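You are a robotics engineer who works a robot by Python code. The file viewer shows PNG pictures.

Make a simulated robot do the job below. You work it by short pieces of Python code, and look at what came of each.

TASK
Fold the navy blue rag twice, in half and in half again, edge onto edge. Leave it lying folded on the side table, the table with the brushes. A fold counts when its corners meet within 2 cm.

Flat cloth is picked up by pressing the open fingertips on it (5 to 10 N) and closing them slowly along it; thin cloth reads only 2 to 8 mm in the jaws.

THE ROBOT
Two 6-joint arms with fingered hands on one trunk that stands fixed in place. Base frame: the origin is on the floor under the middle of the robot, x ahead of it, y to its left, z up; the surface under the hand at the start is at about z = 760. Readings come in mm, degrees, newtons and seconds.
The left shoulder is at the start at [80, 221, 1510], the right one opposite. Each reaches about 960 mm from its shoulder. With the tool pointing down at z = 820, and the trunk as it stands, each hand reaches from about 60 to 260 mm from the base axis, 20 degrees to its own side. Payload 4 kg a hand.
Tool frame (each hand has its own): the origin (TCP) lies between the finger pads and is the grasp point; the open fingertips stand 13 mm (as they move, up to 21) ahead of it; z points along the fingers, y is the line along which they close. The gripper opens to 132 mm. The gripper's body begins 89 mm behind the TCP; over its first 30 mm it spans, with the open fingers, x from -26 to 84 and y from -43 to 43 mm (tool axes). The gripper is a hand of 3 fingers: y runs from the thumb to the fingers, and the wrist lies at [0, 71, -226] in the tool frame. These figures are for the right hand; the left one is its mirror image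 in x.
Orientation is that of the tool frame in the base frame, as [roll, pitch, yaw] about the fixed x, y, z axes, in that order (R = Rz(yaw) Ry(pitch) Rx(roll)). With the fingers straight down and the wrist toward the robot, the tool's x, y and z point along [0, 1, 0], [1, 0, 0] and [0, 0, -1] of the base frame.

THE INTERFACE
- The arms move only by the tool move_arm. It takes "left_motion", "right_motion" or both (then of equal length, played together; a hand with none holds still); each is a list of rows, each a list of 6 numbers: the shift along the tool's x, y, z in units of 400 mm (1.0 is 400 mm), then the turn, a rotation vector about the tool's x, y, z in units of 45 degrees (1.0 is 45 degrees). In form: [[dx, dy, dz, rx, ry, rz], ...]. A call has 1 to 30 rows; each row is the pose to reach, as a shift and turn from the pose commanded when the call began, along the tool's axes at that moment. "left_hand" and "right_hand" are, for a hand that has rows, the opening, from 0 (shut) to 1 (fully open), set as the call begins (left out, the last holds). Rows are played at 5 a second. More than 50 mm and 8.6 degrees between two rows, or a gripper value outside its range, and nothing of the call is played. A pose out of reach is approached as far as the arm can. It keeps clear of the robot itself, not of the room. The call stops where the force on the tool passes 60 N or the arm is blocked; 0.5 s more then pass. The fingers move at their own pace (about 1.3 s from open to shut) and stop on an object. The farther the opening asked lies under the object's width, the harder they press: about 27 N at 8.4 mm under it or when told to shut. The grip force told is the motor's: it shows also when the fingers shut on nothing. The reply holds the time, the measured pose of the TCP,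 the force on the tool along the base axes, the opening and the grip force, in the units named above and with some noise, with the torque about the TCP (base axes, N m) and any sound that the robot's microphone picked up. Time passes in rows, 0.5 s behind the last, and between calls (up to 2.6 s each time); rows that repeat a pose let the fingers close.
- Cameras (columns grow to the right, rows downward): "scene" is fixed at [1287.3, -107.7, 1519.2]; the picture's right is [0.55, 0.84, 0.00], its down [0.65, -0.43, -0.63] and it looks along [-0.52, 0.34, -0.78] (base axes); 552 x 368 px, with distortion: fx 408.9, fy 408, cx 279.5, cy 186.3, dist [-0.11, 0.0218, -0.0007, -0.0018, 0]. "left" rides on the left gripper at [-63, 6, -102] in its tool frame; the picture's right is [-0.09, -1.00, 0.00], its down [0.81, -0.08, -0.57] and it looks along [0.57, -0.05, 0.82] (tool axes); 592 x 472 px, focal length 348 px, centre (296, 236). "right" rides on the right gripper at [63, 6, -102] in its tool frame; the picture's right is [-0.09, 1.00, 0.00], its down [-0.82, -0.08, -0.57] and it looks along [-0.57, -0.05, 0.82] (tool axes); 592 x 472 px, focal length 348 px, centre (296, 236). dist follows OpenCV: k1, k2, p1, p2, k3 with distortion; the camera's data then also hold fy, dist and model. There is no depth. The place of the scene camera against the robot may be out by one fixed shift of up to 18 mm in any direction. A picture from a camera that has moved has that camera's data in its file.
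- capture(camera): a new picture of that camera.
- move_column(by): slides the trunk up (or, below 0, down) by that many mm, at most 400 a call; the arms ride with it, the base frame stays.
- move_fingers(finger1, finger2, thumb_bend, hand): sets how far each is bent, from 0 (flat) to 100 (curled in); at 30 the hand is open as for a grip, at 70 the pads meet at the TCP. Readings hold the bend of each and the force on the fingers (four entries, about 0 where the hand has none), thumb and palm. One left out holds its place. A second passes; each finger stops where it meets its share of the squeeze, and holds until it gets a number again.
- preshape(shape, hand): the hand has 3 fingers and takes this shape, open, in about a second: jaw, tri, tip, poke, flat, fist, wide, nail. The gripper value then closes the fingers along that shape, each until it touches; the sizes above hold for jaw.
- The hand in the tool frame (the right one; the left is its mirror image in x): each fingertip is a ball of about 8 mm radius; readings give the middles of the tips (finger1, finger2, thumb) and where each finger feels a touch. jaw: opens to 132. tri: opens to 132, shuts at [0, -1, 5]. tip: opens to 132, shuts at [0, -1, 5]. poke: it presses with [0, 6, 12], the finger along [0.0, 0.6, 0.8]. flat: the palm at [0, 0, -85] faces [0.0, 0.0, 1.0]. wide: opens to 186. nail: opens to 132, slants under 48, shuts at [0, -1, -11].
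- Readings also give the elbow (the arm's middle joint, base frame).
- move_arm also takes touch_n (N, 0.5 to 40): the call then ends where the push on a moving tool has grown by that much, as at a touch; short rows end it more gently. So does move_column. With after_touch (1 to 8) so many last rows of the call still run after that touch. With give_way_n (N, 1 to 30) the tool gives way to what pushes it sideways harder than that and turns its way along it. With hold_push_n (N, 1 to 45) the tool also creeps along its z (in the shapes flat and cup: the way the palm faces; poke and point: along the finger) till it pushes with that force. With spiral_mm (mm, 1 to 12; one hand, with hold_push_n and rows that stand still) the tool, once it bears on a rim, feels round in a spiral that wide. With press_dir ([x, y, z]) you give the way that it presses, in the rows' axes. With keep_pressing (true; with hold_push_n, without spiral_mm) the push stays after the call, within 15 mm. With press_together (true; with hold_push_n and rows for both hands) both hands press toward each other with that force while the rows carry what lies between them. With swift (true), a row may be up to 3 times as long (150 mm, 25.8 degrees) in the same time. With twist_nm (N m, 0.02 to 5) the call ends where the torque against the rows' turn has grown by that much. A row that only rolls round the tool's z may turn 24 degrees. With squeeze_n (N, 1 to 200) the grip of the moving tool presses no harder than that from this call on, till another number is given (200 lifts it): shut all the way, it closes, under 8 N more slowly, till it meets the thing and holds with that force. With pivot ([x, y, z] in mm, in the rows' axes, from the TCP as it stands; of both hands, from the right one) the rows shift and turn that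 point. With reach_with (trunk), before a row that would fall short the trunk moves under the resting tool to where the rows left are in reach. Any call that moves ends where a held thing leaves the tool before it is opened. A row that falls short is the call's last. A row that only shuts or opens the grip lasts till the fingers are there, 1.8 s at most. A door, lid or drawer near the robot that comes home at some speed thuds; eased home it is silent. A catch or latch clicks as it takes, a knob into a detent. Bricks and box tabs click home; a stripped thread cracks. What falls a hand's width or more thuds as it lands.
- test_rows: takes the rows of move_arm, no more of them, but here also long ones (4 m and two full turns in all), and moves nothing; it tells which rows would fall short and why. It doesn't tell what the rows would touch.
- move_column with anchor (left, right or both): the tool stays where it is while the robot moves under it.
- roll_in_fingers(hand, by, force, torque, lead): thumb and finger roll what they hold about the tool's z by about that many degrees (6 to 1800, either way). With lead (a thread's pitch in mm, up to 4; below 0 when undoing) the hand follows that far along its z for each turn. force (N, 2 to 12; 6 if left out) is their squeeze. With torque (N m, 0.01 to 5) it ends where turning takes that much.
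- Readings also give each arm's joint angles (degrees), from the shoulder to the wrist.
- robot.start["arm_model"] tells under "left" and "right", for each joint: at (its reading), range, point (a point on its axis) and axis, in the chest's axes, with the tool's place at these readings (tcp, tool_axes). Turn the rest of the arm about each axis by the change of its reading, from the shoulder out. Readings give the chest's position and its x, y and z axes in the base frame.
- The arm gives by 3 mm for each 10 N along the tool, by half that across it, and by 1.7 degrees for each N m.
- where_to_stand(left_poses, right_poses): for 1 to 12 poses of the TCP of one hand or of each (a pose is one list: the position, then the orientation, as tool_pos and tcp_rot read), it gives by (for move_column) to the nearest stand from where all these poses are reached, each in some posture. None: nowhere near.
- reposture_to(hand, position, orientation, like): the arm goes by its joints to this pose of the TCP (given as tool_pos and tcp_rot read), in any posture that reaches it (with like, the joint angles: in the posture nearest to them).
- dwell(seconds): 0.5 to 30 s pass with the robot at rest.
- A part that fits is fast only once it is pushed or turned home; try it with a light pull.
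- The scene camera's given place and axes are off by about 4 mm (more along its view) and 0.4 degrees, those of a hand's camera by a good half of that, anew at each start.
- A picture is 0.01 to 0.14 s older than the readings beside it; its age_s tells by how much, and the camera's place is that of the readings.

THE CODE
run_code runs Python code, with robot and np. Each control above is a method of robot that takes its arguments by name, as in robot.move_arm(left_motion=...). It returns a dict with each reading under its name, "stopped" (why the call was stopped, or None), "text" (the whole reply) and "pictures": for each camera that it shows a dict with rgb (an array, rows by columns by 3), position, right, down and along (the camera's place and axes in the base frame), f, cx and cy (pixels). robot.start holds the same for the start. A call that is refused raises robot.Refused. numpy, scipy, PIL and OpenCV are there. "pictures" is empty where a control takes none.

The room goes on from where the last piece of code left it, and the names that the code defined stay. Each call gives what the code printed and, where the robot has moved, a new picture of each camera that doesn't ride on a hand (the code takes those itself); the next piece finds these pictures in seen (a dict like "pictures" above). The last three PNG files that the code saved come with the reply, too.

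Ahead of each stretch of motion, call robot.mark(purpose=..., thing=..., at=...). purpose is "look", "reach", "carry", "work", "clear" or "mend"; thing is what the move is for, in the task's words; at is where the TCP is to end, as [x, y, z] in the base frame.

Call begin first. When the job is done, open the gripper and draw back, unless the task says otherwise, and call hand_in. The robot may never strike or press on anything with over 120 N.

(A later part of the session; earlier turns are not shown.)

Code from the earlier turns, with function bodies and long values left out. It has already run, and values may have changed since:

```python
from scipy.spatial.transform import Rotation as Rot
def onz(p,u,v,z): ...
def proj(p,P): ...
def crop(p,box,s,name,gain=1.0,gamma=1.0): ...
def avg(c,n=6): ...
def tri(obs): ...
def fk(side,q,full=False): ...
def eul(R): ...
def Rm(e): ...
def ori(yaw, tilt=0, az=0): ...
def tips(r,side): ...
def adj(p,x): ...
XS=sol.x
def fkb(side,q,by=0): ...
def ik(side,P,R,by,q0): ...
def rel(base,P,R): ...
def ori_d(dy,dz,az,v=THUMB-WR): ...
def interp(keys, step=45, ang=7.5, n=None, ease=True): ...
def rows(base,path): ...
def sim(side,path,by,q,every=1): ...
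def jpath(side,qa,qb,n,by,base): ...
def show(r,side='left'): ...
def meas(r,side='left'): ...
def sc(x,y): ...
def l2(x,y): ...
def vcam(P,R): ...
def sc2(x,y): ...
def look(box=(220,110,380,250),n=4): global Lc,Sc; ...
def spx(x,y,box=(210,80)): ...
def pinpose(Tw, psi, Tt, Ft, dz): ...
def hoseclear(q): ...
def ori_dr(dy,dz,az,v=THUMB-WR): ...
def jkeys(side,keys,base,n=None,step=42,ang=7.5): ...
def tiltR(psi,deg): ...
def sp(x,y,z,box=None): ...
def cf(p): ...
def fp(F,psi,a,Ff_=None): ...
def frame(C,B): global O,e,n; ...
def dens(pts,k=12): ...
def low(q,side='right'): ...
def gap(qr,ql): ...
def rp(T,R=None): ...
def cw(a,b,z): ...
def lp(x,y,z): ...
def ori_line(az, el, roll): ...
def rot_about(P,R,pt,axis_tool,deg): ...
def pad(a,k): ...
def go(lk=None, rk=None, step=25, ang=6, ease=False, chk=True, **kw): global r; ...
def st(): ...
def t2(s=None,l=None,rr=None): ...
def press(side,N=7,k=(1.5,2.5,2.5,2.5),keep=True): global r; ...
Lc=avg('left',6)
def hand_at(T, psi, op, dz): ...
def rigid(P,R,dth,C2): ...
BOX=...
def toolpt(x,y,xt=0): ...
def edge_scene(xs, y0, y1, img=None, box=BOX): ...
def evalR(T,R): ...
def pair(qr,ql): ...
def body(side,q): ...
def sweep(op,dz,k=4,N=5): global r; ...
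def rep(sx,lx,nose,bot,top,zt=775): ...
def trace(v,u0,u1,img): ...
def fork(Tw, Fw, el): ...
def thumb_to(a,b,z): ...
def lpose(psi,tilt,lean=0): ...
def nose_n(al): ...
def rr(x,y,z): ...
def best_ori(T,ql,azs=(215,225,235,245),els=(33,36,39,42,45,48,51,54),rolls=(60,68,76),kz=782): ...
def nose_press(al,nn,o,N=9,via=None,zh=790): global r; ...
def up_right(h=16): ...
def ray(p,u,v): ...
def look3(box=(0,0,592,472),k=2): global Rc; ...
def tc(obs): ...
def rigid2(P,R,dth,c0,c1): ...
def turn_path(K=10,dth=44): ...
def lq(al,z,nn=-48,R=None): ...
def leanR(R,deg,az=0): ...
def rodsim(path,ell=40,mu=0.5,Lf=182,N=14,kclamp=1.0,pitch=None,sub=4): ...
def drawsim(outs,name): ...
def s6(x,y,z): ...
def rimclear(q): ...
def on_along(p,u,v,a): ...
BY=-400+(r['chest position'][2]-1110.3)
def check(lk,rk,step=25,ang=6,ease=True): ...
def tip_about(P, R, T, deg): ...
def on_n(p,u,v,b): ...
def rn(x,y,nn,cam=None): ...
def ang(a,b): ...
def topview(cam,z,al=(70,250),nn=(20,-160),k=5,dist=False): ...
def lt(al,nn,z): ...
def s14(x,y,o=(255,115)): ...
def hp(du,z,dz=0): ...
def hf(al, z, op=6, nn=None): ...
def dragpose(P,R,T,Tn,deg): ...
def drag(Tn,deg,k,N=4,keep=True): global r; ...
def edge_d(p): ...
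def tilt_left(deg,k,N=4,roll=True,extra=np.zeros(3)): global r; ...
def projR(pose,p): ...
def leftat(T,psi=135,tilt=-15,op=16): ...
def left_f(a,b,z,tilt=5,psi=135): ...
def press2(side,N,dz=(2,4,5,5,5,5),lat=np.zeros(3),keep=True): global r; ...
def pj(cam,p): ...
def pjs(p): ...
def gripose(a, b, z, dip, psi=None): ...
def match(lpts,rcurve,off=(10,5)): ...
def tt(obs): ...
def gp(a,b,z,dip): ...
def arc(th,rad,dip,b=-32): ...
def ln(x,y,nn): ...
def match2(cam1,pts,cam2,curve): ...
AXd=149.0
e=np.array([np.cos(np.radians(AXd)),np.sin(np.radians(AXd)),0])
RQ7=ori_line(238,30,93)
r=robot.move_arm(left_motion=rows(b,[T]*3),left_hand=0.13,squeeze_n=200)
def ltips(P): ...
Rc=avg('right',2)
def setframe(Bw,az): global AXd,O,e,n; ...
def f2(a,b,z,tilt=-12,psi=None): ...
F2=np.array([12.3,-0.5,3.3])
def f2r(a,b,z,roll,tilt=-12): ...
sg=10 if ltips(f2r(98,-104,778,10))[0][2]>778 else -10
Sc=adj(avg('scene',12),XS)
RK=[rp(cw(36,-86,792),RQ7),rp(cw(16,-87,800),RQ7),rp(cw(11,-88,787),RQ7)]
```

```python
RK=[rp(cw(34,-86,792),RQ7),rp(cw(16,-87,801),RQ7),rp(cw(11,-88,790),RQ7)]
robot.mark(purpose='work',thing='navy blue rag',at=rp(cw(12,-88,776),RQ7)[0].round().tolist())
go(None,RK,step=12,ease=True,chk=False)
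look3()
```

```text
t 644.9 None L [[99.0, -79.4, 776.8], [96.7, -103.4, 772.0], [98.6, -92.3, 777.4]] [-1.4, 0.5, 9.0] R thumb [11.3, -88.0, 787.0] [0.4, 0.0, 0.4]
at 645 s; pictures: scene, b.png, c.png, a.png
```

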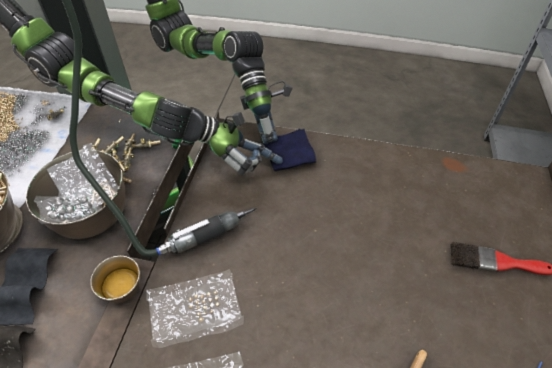

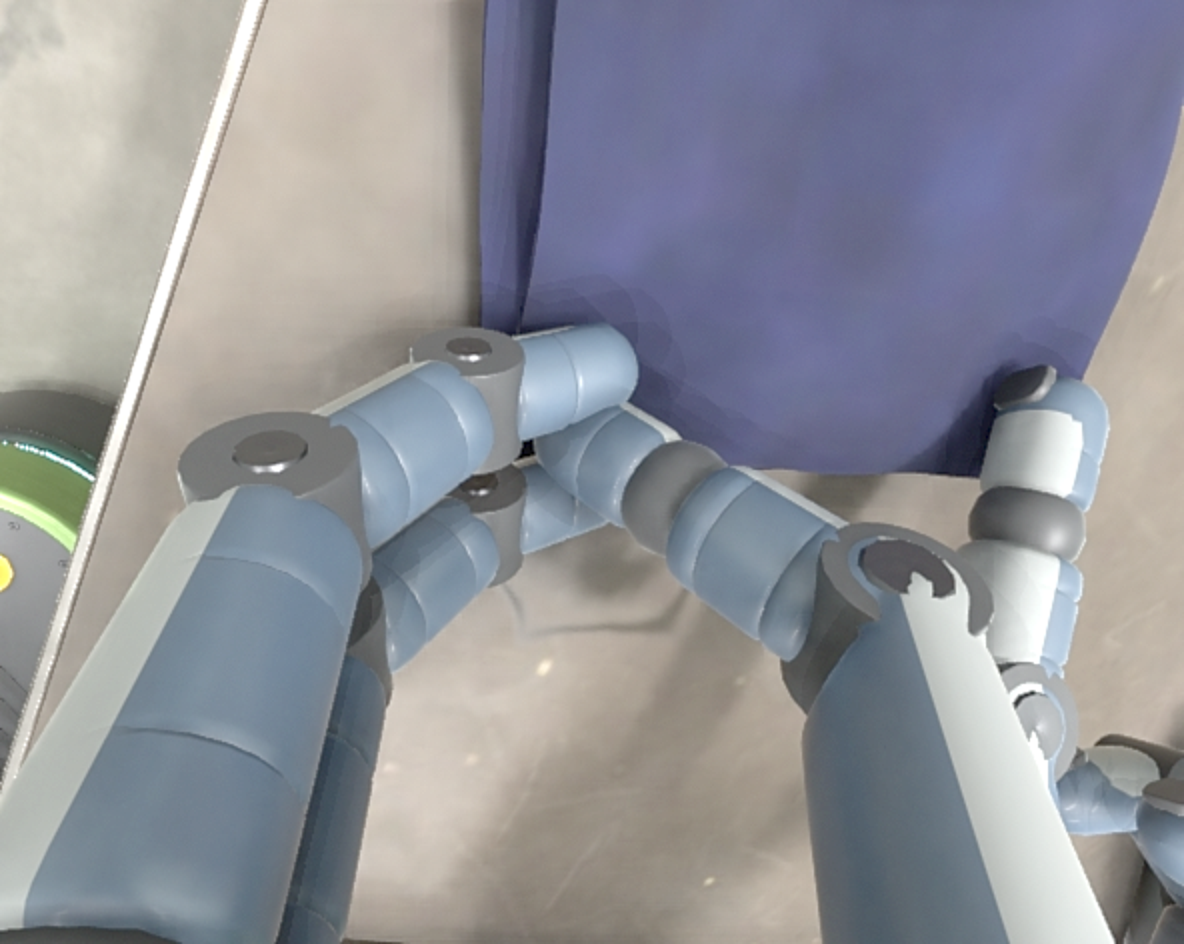

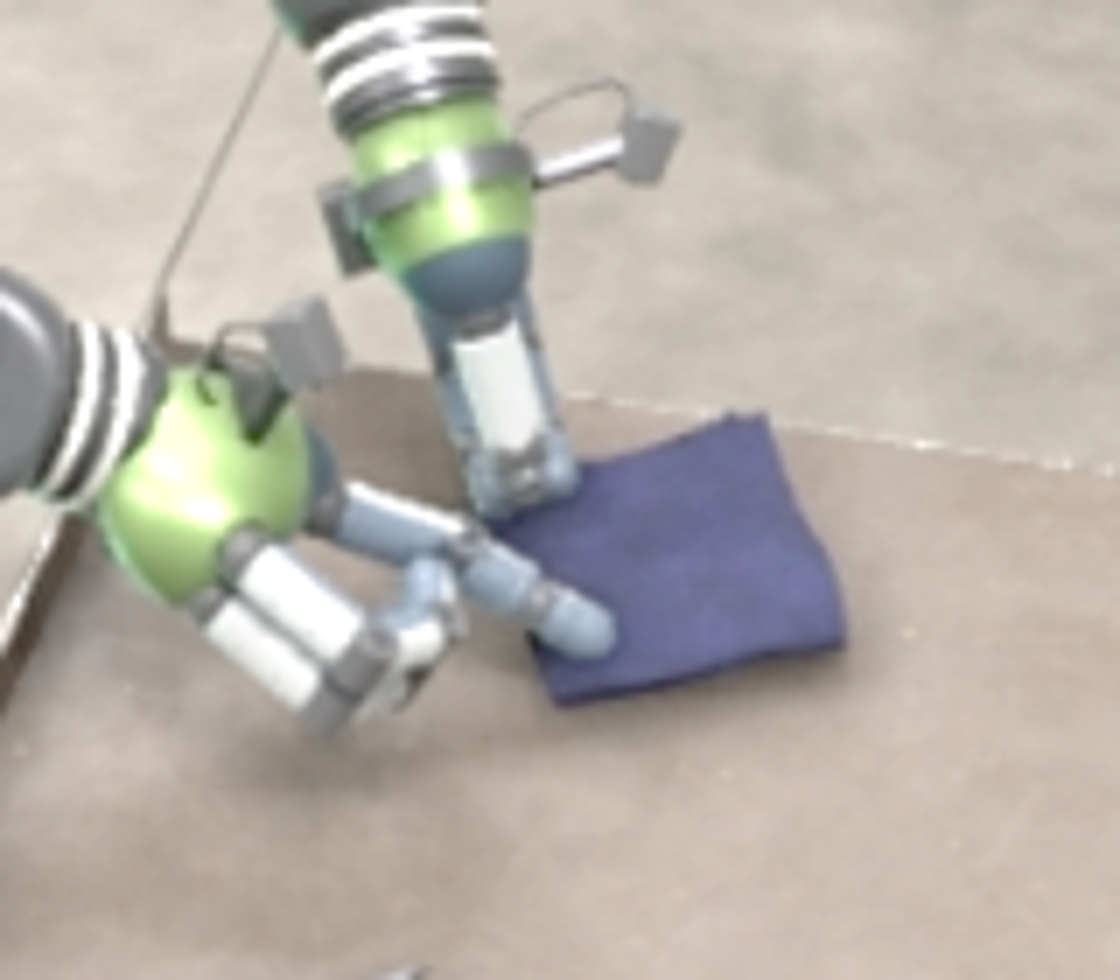

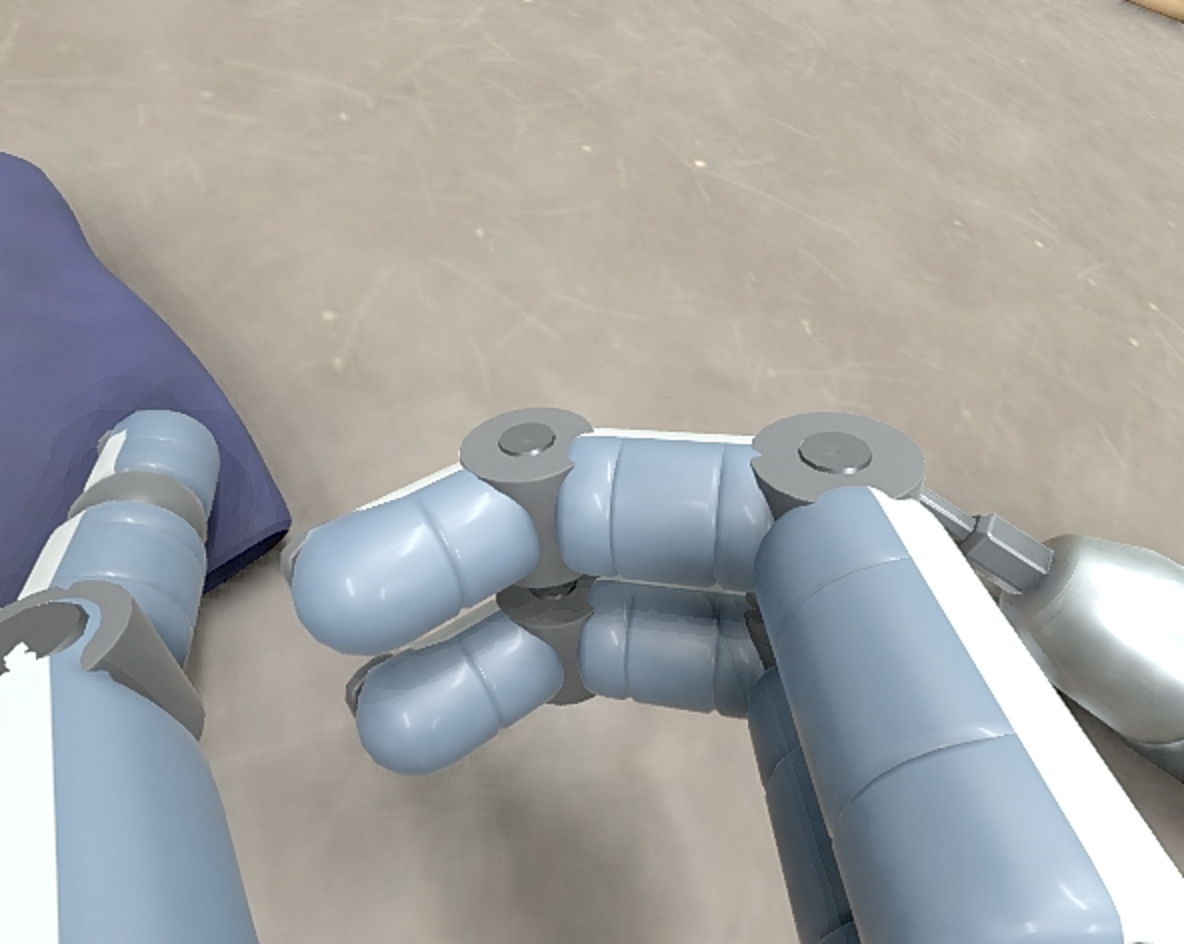

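```python
go(None,[rp(cw(9.5,-89,781),RQ7)],step=4)
press('right',10,k=(1.5,3,3,3),keep=False)
look3()
```

```text
rows 2 err 0.0 gap 32.0 hose 88.0 low 907.0
t 645.8 None L [[98.9, -79.5, 776.8], [96.7, -103.5, 772.0], [98.5, -92.4, 777.4]] [-0.7, -0.1, 8.9] R thumb [10.8, -89.4, 782.9] [-0.7, 0.6, 1.2]
t 646.8 None L [[99.0, -79.7, 776.8], [96.7, -103.6, 772.0], [98.6, -92.6, 777.4]] [0.3, 0.7, 8.0] R thumb [9.6, -88.8, 778.4] [-1.2, -0.4, 6.5]
at 647 s; pictures: scene, b.png, c.png, a.png
```

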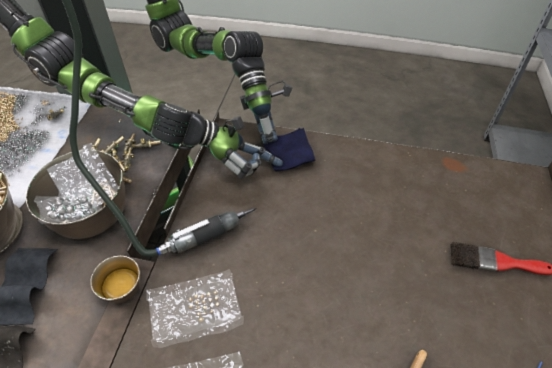

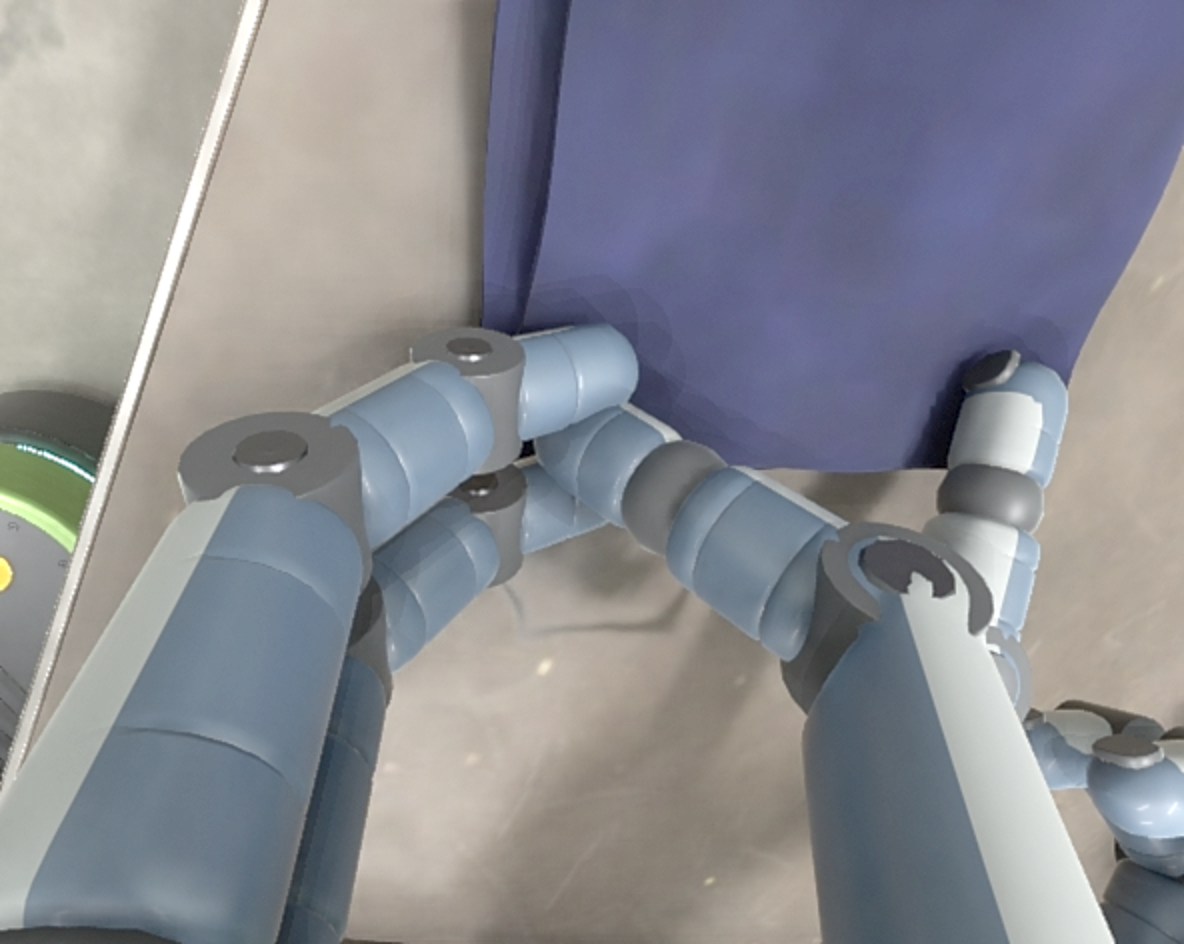

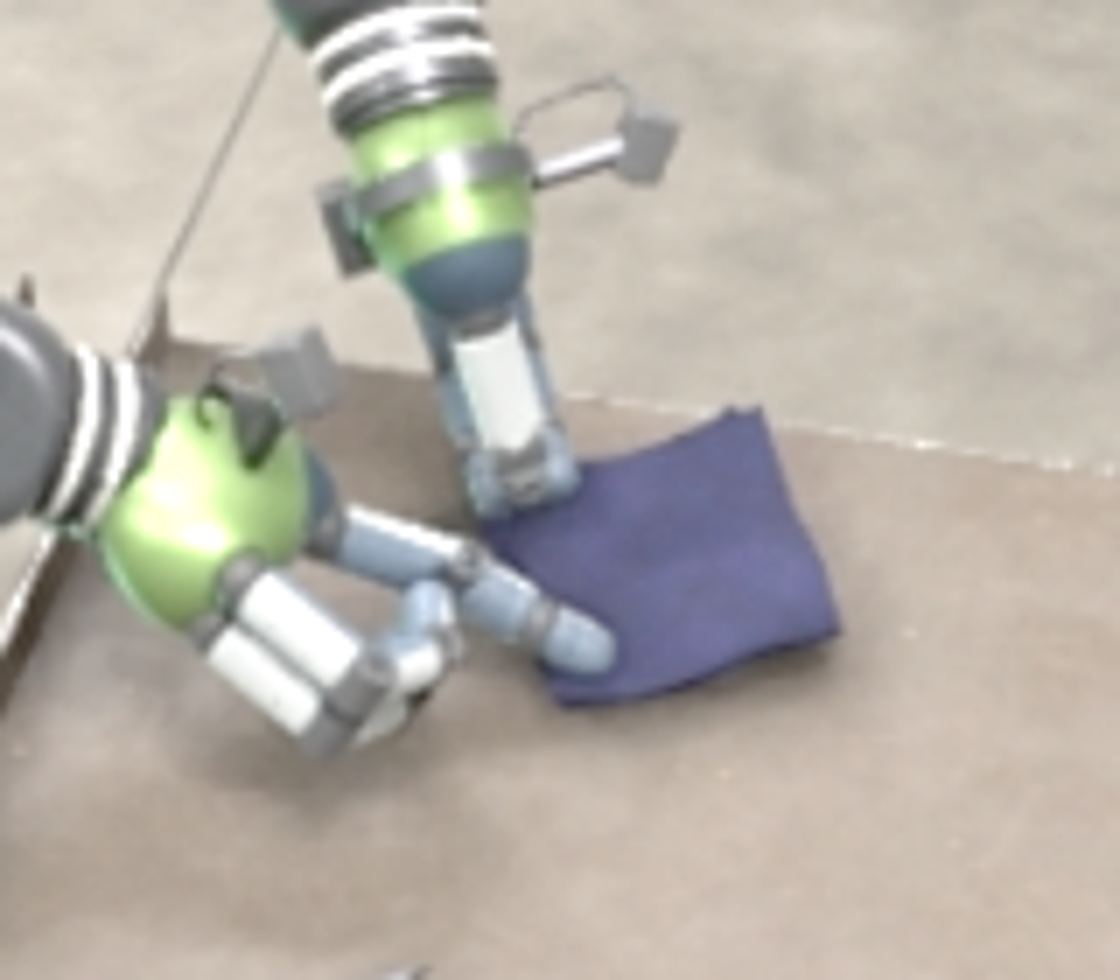

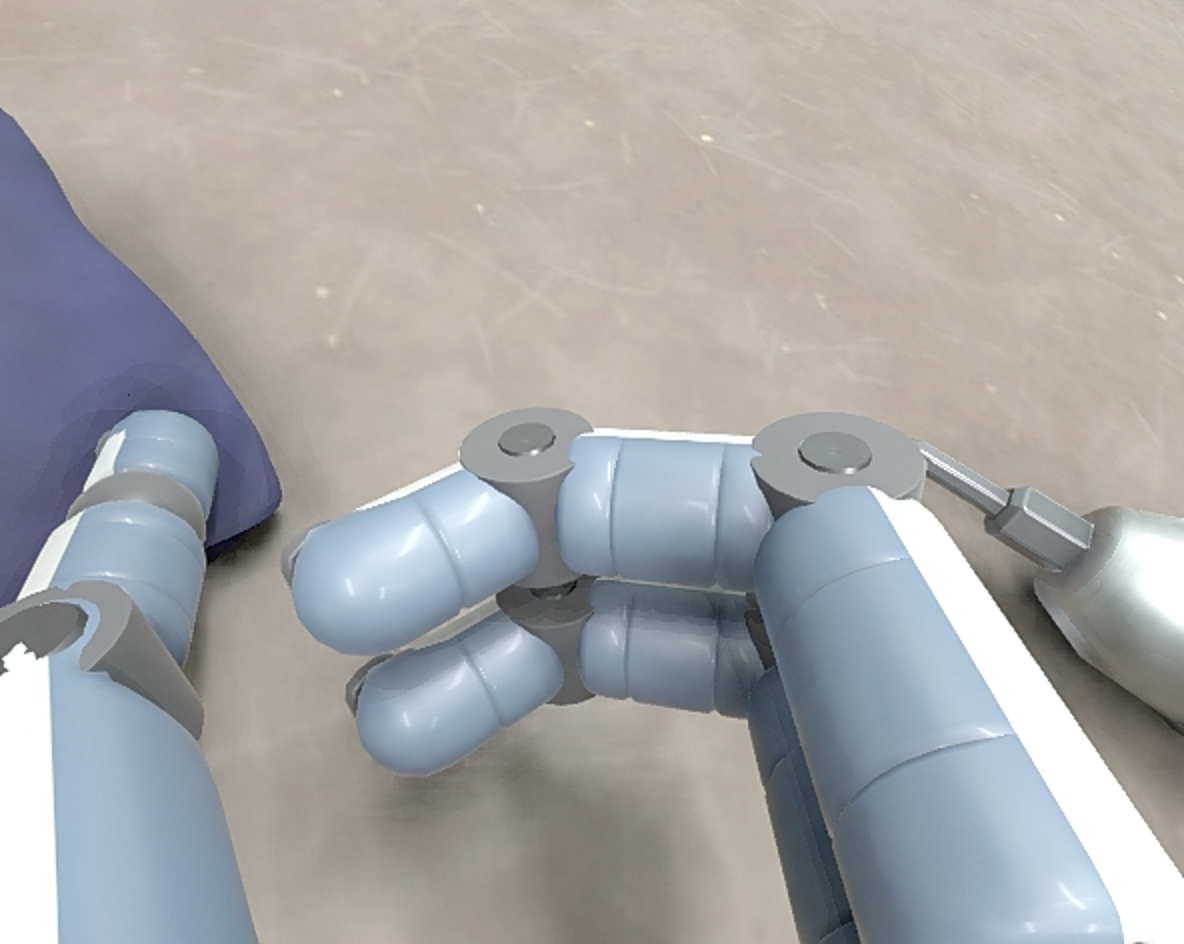

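```python
RV=ori_line(250,32,93)
LK=[f2r(98,-102,800,-6),f2(112,-70,835,-20),gripose(138,-38,850,62)]
RK=[rp(cw(11,-90,803),RQ7),rp(cw(35,-112,822),ori_line(242,31,93)),rp(cw(100,-122,826),RV)]
_=check(LK,RK,step=25)
```

```text
[99.0, -92.0, 786.0] [10.0, -89.0, 787.0] 0.0 0.0 (35, 'thumb2') low 906 rim 66 hose 88 kn 806
[99.0, -90.0, 802.0] [11.0, -90.0, 803.0] 0.0 0.0 (36, 'thumb2') low 909 rim 82 hose 84 kn 822
[103.0, -82.0, 819.0] [25.0, -105.0, 818.0] 0.0 0.0 (50, 'thumb2') low 900 rim 88 hose 74 kn 838
[111.0, -64.0, 833.0] [46.0, -116.0, 823.0] 0.0 0.0 (57, 'thumb') low 887 rim 83 hose 73 kn 844
[121.0, -50.0, 845.0] [69.0, -122.0, 825.0] 0.0 0.0 (62, 'thumb') low 879 rim 80 hose 76 kn 846
[134.0, -42.0, 851.0] [90.0, -123.0, 826.0] 0.0 0.0 (66, 'thumb') low 874 rim 78 hose 81 kn 847
[141.0, -38.0, 854.0] [100.0, -122.0, 826.0] 0.0 0.0 (67, 'thumb') low 872 rim 77 hose 85 kn 847
at 647 s; pictures: none, as the robot has not moved
```

```python
robot.mark(purpose='clear',thing='navy blue rag',at=LK[-1][0].round().tolist())
LK=[f2r(97,-103,803,-8),f2(112,-70,840,-20),gripose(138,-38,854,62)]
RK=[rp(cw(10,-89,806),RQ7),rp(cw(35,-112,826),ori_line(242,31,93)),rp(cw(100,-122,830),RV)]
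go(LK,RK,step=18,ease=True,left_hand=0.13)
look3()
```

```text
rows 10 err 0.0 gap 34.0 hose 71.0 low 872.0
t 649.3 None L [[151.7, -27.3, 841.3], [151.4, -52.3, 839.8], [121.6, -40.2, 859.1]] [-0.3, 0.7, -0.1] R thumb [100.0, -122.0, 824.5] [-0.3, 0.1, -0.6]
at 649 s; pictures: scene, b.png, c.png, a.png
```

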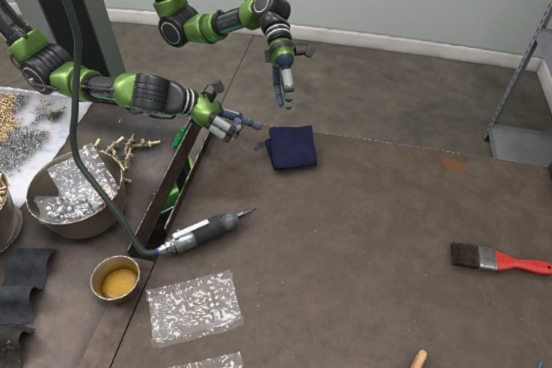

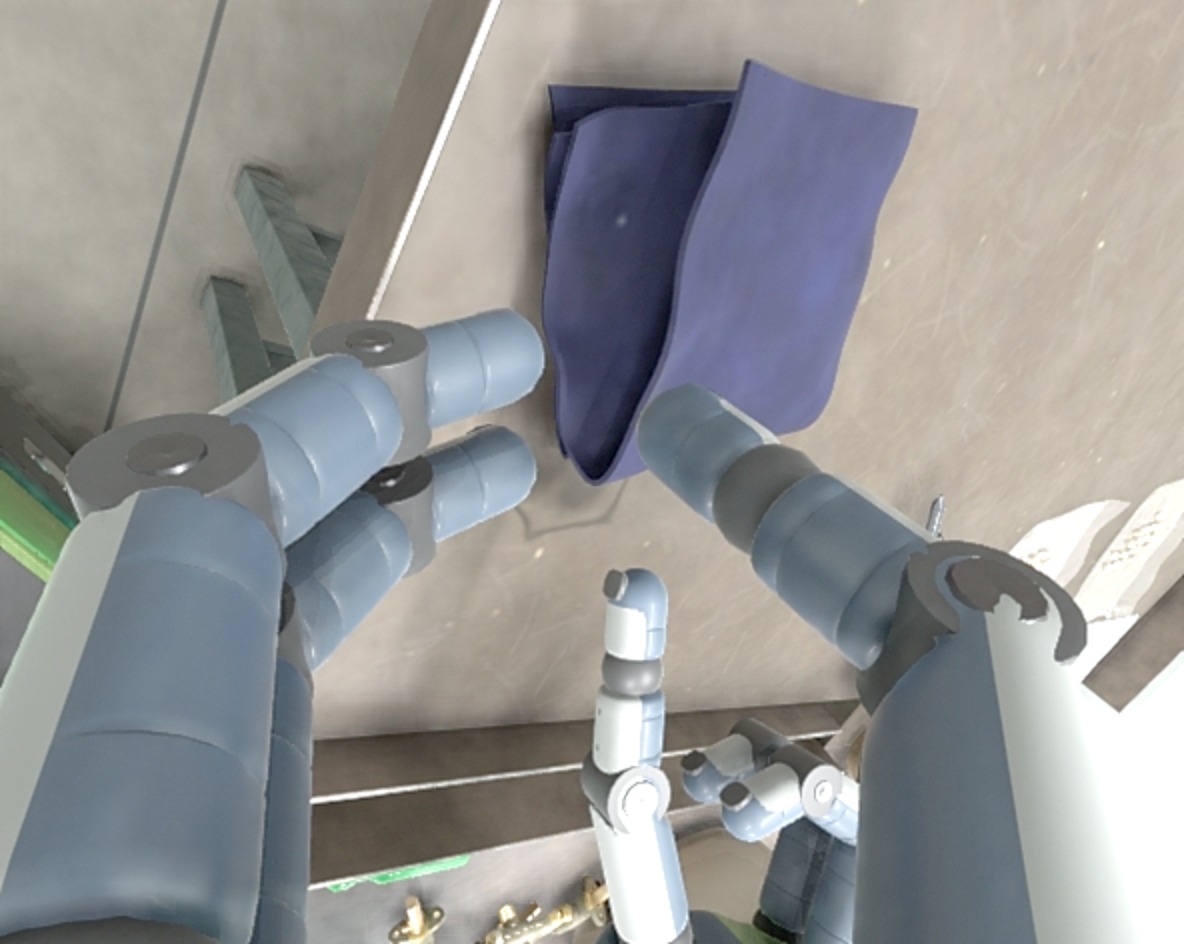

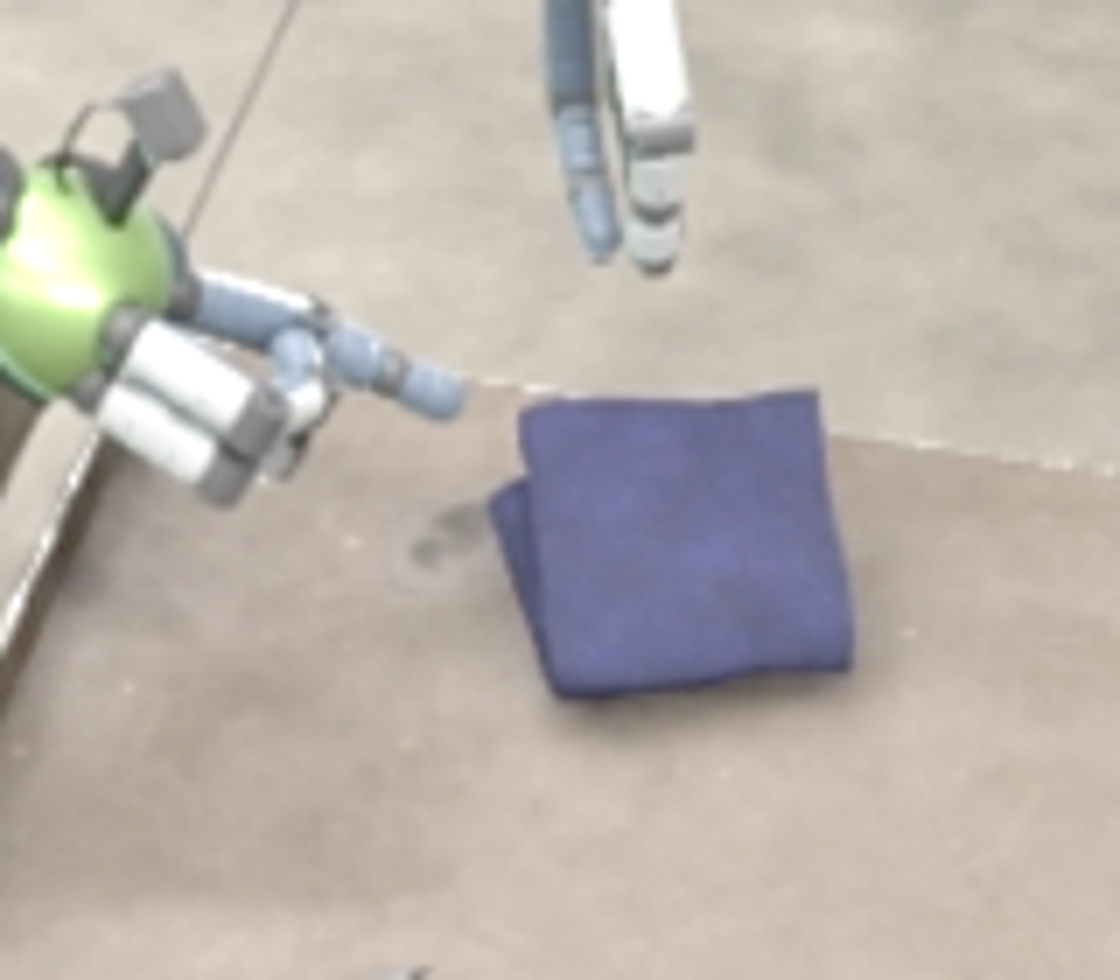

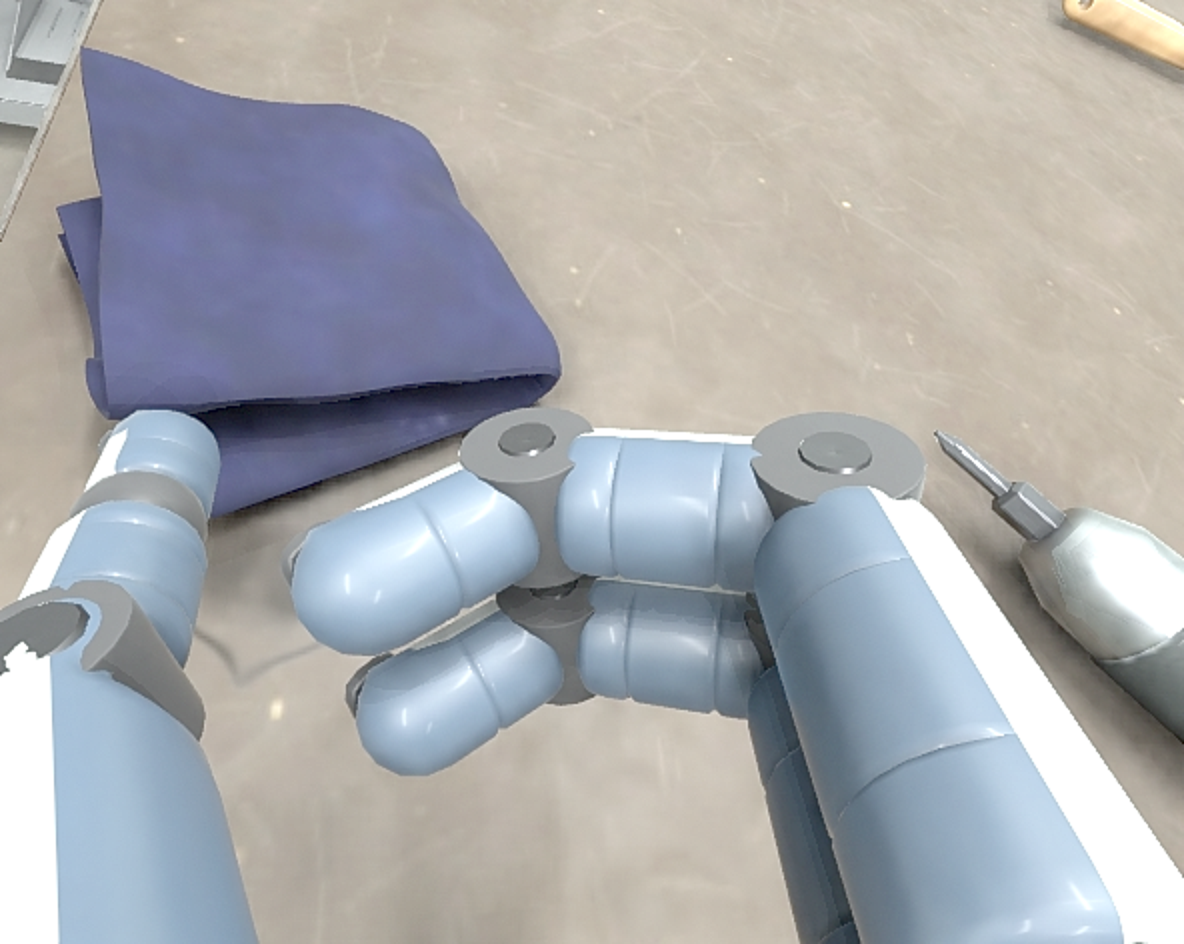

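```python
Lc_f,Rc_f=Lc,Rc
crop(Lc,(255,20,475,255),5,'b.png',1.6,0.55); crop(Rc,(15,10,295,270),4,'a.png',1.6,0.55)
o=(9,3)
def T2(l,rr_): return tt([(Lc,l),(Rc,(rr_[0]+o[0],rr_[1]+o[1]))])
print('B',lp(548,85,763.5))
print('A',T2((552,133),(58,235)),lp(552,133,767))
print('D',T2((573,124),(57,207)))
print('C',T2((748,61),(82,48)))
print('NR',T2((597,485),(110,415)))
print('tip',T2((917,109),(425,135)),'junction',T2((815,420),(558,378)))
match([(780,73),(810,85),(845,96),(880,102),(905,106)],[(82,48),(120,56),(160,72),(200,88),(250,99),(300,103),(350,105),(390,117),(420,130),(435,150)],off=o)
print('C end'); match([(735,100),(715,160),(690,225),(676,290),(668,340),(645,400),(620,455)],[(82,48),(88,110),(97,180),(102,230),(100,300),(103,360),(108,410)],off=o)
```

```text
B [110.    1.6 763.5]
A ([111.4, -7.4, 771.5], [0.6, 0.6]) [109.8  -8.5 767. ]
D ([108.9, -4.2, 778.1], [0.8, 0.8])
C ([87.9, 13.5, 811.5], [0.3, 0.3])
NR ([108.0, -94.0, 803.7], [1.1, 1.1])
tip ([-4.6, 1.7, 780.6], [1.0, 1.0]) junction ([-1.3, -106.0, 781.3], [0.3, 0.3])
(780, 73) [ 76.8  11.3 808.5] 0.4
(810, 85) [ 60.    8.5 800.5] 0.3
(845, 96) [ 44.3   6.1 797. ] 0.7
(880, 102) [ 29.3   4.9 795. ] 0.3
(905, 106) [ 17.1   3.9 793. ] 0.2
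C end
(735, 100) [ 89.    6.2 810.5] 0.8
(715, 160) [ 91.3  -5.4 810.5] 1.2
(690, 225) [ 93.5 -19.7 808.5] 1.2
(676, 290) [ 95.5 -34.4 810. ] 0.7
(668, 340) [ 97.2 -45.9 812.5] 1.1
(645, 400) [100.8 -62.3 812. ] 0.9
(620, 455) [105.1 -79.3 810.5] 0.8
at 649 s; pictures: b.png, a.png
```

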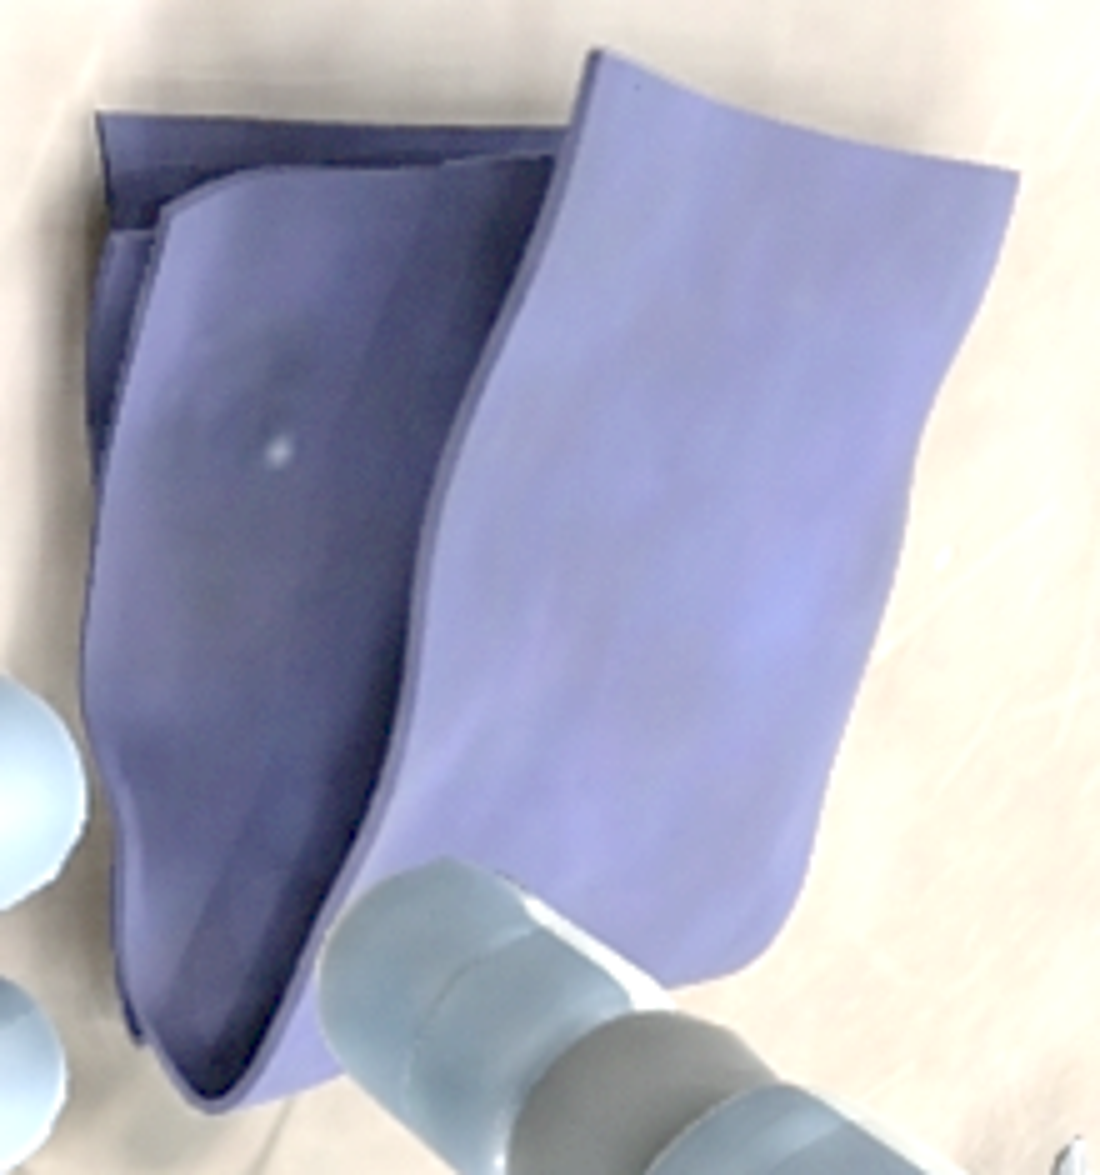

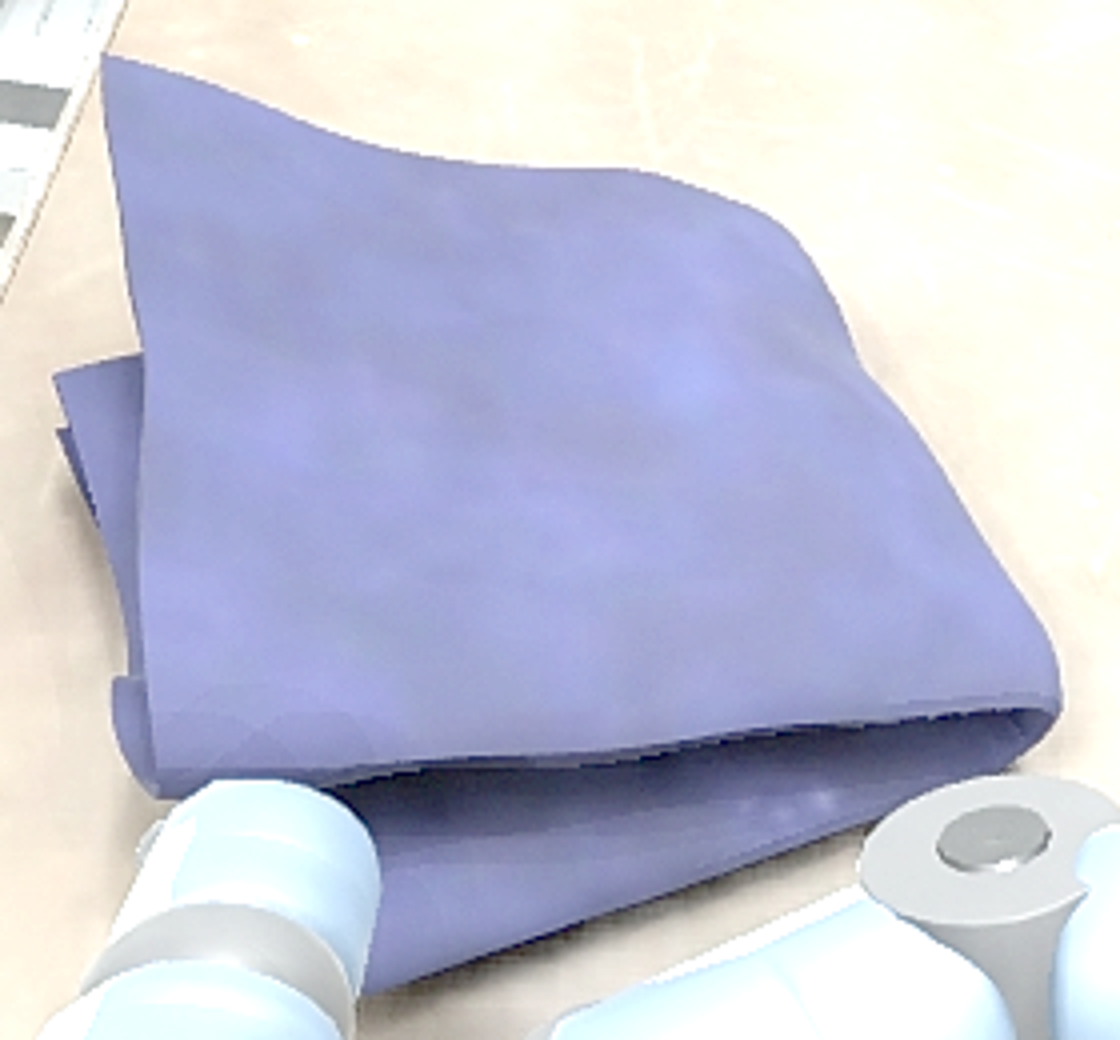

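```python
FC=np.array([0.15,0.25,3.0])
def row3(a,b,z,psi=None,tilt=0,roll=0):
    psi=AXd if psi is None else psi
    ax=np.array([np.cos(np.radians(psi)),np.sin(np.radians(psi)),0])
    R=Rot.from_rotvec(ax*np.radians(roll)).as_matrix()@tiltR(psi,tilt); return (cw(a,b,z)-R@FC,R)
q0=np.array(r['left_joint angles']); qr=np.array(r['right_joint angles'])
for a in (35,70,100):
  for psi in (70,78):
    for tilt in (-10,0,10,20):
        ql,e1=ik('left',*row3(a,-93,776,psi,tilt),BY,q0); print(a,psi,tilt,round(e1,1),ql.round(),pair(qr,ql)[:2])
print('nose',[rr(x+9,y+3,z).tolist() for x,y,z in [(440,160,778),(462,205,778),(490,245,778),(520,290,778),(550,340,778)]])
print('hem',[rr(x+9,y+3,z).tolist() for x,y,z in [(530,375,783),(420,383,788),(330,400,793),(220,405,798),(110,415,803)]],'base hem',[rr(x+9,y+3,762).tolist() for x,y in [(215,515),(330,480),(460,435)]])
```

```text
35 70 -10 10.2 [  13.   64.    0.   12.   41. -104.   57.] (37, 'thumb')
35 70 0 0.0 [  10.   55.    0.   33.   35. -107.   64.] (28, 'fing')
35 70 10 0.0 [   7.   48.    0.   47.   28. -108.   68.] (9, 'fing')
35 70 20 0.0 [   4.   44.    0.   55.   19. -107.   70.] (-11, 'fing')
35 78 -10 0.5 [  14.   64.    0.   12.   44. -100.   62.] (47, 'thumb')
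35 78 0 0.0 [  11.   52.    0.   39.   38. -105.   72.] (28, 'fing')
35 78 10 0.0 [   8.   47.    0.   49.   29. -105.   76.] (9, 'fing')
35 78 20 0.0 [   4.   44.    0.   55.   20. -104.   78.] (-10, 'fing')
70 70 -10 0.0 [  15.   52.    0.   35.   43. -114.   64.] (9, 'thumb')
70 70 0 0.0 [  12.   46.    0.   50.   37. -115.   68.] (8, 'thumb')
70 70 10 0.0 [   9.   41.    0.   60.   29. -114.   70.] (10, 'thumb')
70 70 20 0.0 [   5.   37.    0.   67.   19. -112.   71.] (-2, 'fing')
70 78 -10 0.0 [  16.   48.    0.   43.   47. -112.   72.] (13, 'thumb')
70 78 0 0.0 [  12.   44.    0.   54.   39. -112.   76.] (13, 'thumb')
70 78 10 0.0 [   9.   40.    0.   61.   30. -111.   77.] (15, 'fing')
70 78 20 0.0 [   5.   38.    0.   66.   20. -109.   78.] (-4, 'fing')
100 70 -10 17.6 [  16.   50.    0.   39.   44. -116.   64.] (-2, 'thumb')
100 70 0 17.6 [  13.   42.    0.   56.   37. -116.   69.] (-4, 'thumb')
100 70 10 11.0 [  10.   37.    0.   67.   29. -116.   70.] (-4, 'thumb')
100 70 20 0.0 [   7.   33.    0.   75.   20. -116.   71.] (-9, 'thumb2')
100 78 -10 3.7 [  17.   42.    0.   54.   48. -116.   75.] (-12, 'thumb')
100 78 0 0.5 [  14.   38.    0.   63.   40. -116.   77.] (-16, 'thumb')
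100 78 10 0.0 [  10.   35.    0.   70.   31. -115.   78.] (-10, 'thumb')
100 78 20 0.0 [   7.   33.    0.   75.   21. -113.   79.] (-7, 'thumb2')
nose [[-7.0, -7.2, 778.0], [-5.3, -29.4, 778.0], [-6.5, -48.7, 778.0], [-7.4, -69.3, 778.0], [-7.3, -90.6, 778.0]]
hem [[7.6, -103.4, 783.0], [40.2, -98.6, 788.0], [64.6, -99.1, 793.0], [88.4, -95.5, 798.0], [109.0, -94.1, 803.0]] base hem [[98.6, -103.7, 762.0], [68.5, -104.7, 762.0], [28.2, -104.2, 762.0]]
at 649 s; pictures: none, as the robot has not moved
```

```python
LK=[row3(90,-48,856,tilt=-16),row3(25,-57,835,tilt=-4),row3(10,-58,805,tilt=-2),row3(10,-58,782,tilt=-2)]
robot.mark(purpose='work',thing='navy blue rag',at=row3(10,-58,776)[0].round().tolist())
go(LK,step=24,ease=True,left_hand=0.0,squeeze_n=12)
show(r)
look3()
```

```text
rows 10 err 0.0 gap 51.0 hose 87.0 low 870.0
t 651.8 None L [[13.2, -42.1, 780.4], [11.0, -67.0, 780.4], [5.5, -53.7, 782.1]] [0.1, -0.2, 1.5] R thumb [100.1, -122.0, 824.6] [0.3, -0.4, -0.5]
t 651.8 stopped None
  tool_pos [749.2, 303.5, 784.5]
  tcp_rot [-178.2, 0.2, -109.8]
  contact_force [0.1, -0.2, 1.5]
  grip_width 0.0
  finger_force 12.6
  finger forces [0.0, 0.0, 0.1, 0.0, 0.0, 0.0]
  fingertips [[-12.8, 3.6, 4.0], [12.1, 1.5, 4.0], [-1.2, -4.1, 2.5]]
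  joint angles [10.3, 37.7, 0.0, 65.2, 21.2, -66.3, 147.7]
  elbow [332.3, 266.3, 971.5]
  tips [[750.3, 316.7, 780.4], [743.8, 292.6, 780.4], [753.5, 303.2, 782.1]] chest [4.1, 1.7, 1245.6]
["left joints allow a turn about the tool's z of: [70.0, -20.0]"]
at 652 s; pictures: scene, b.png, c.png, a.png
```

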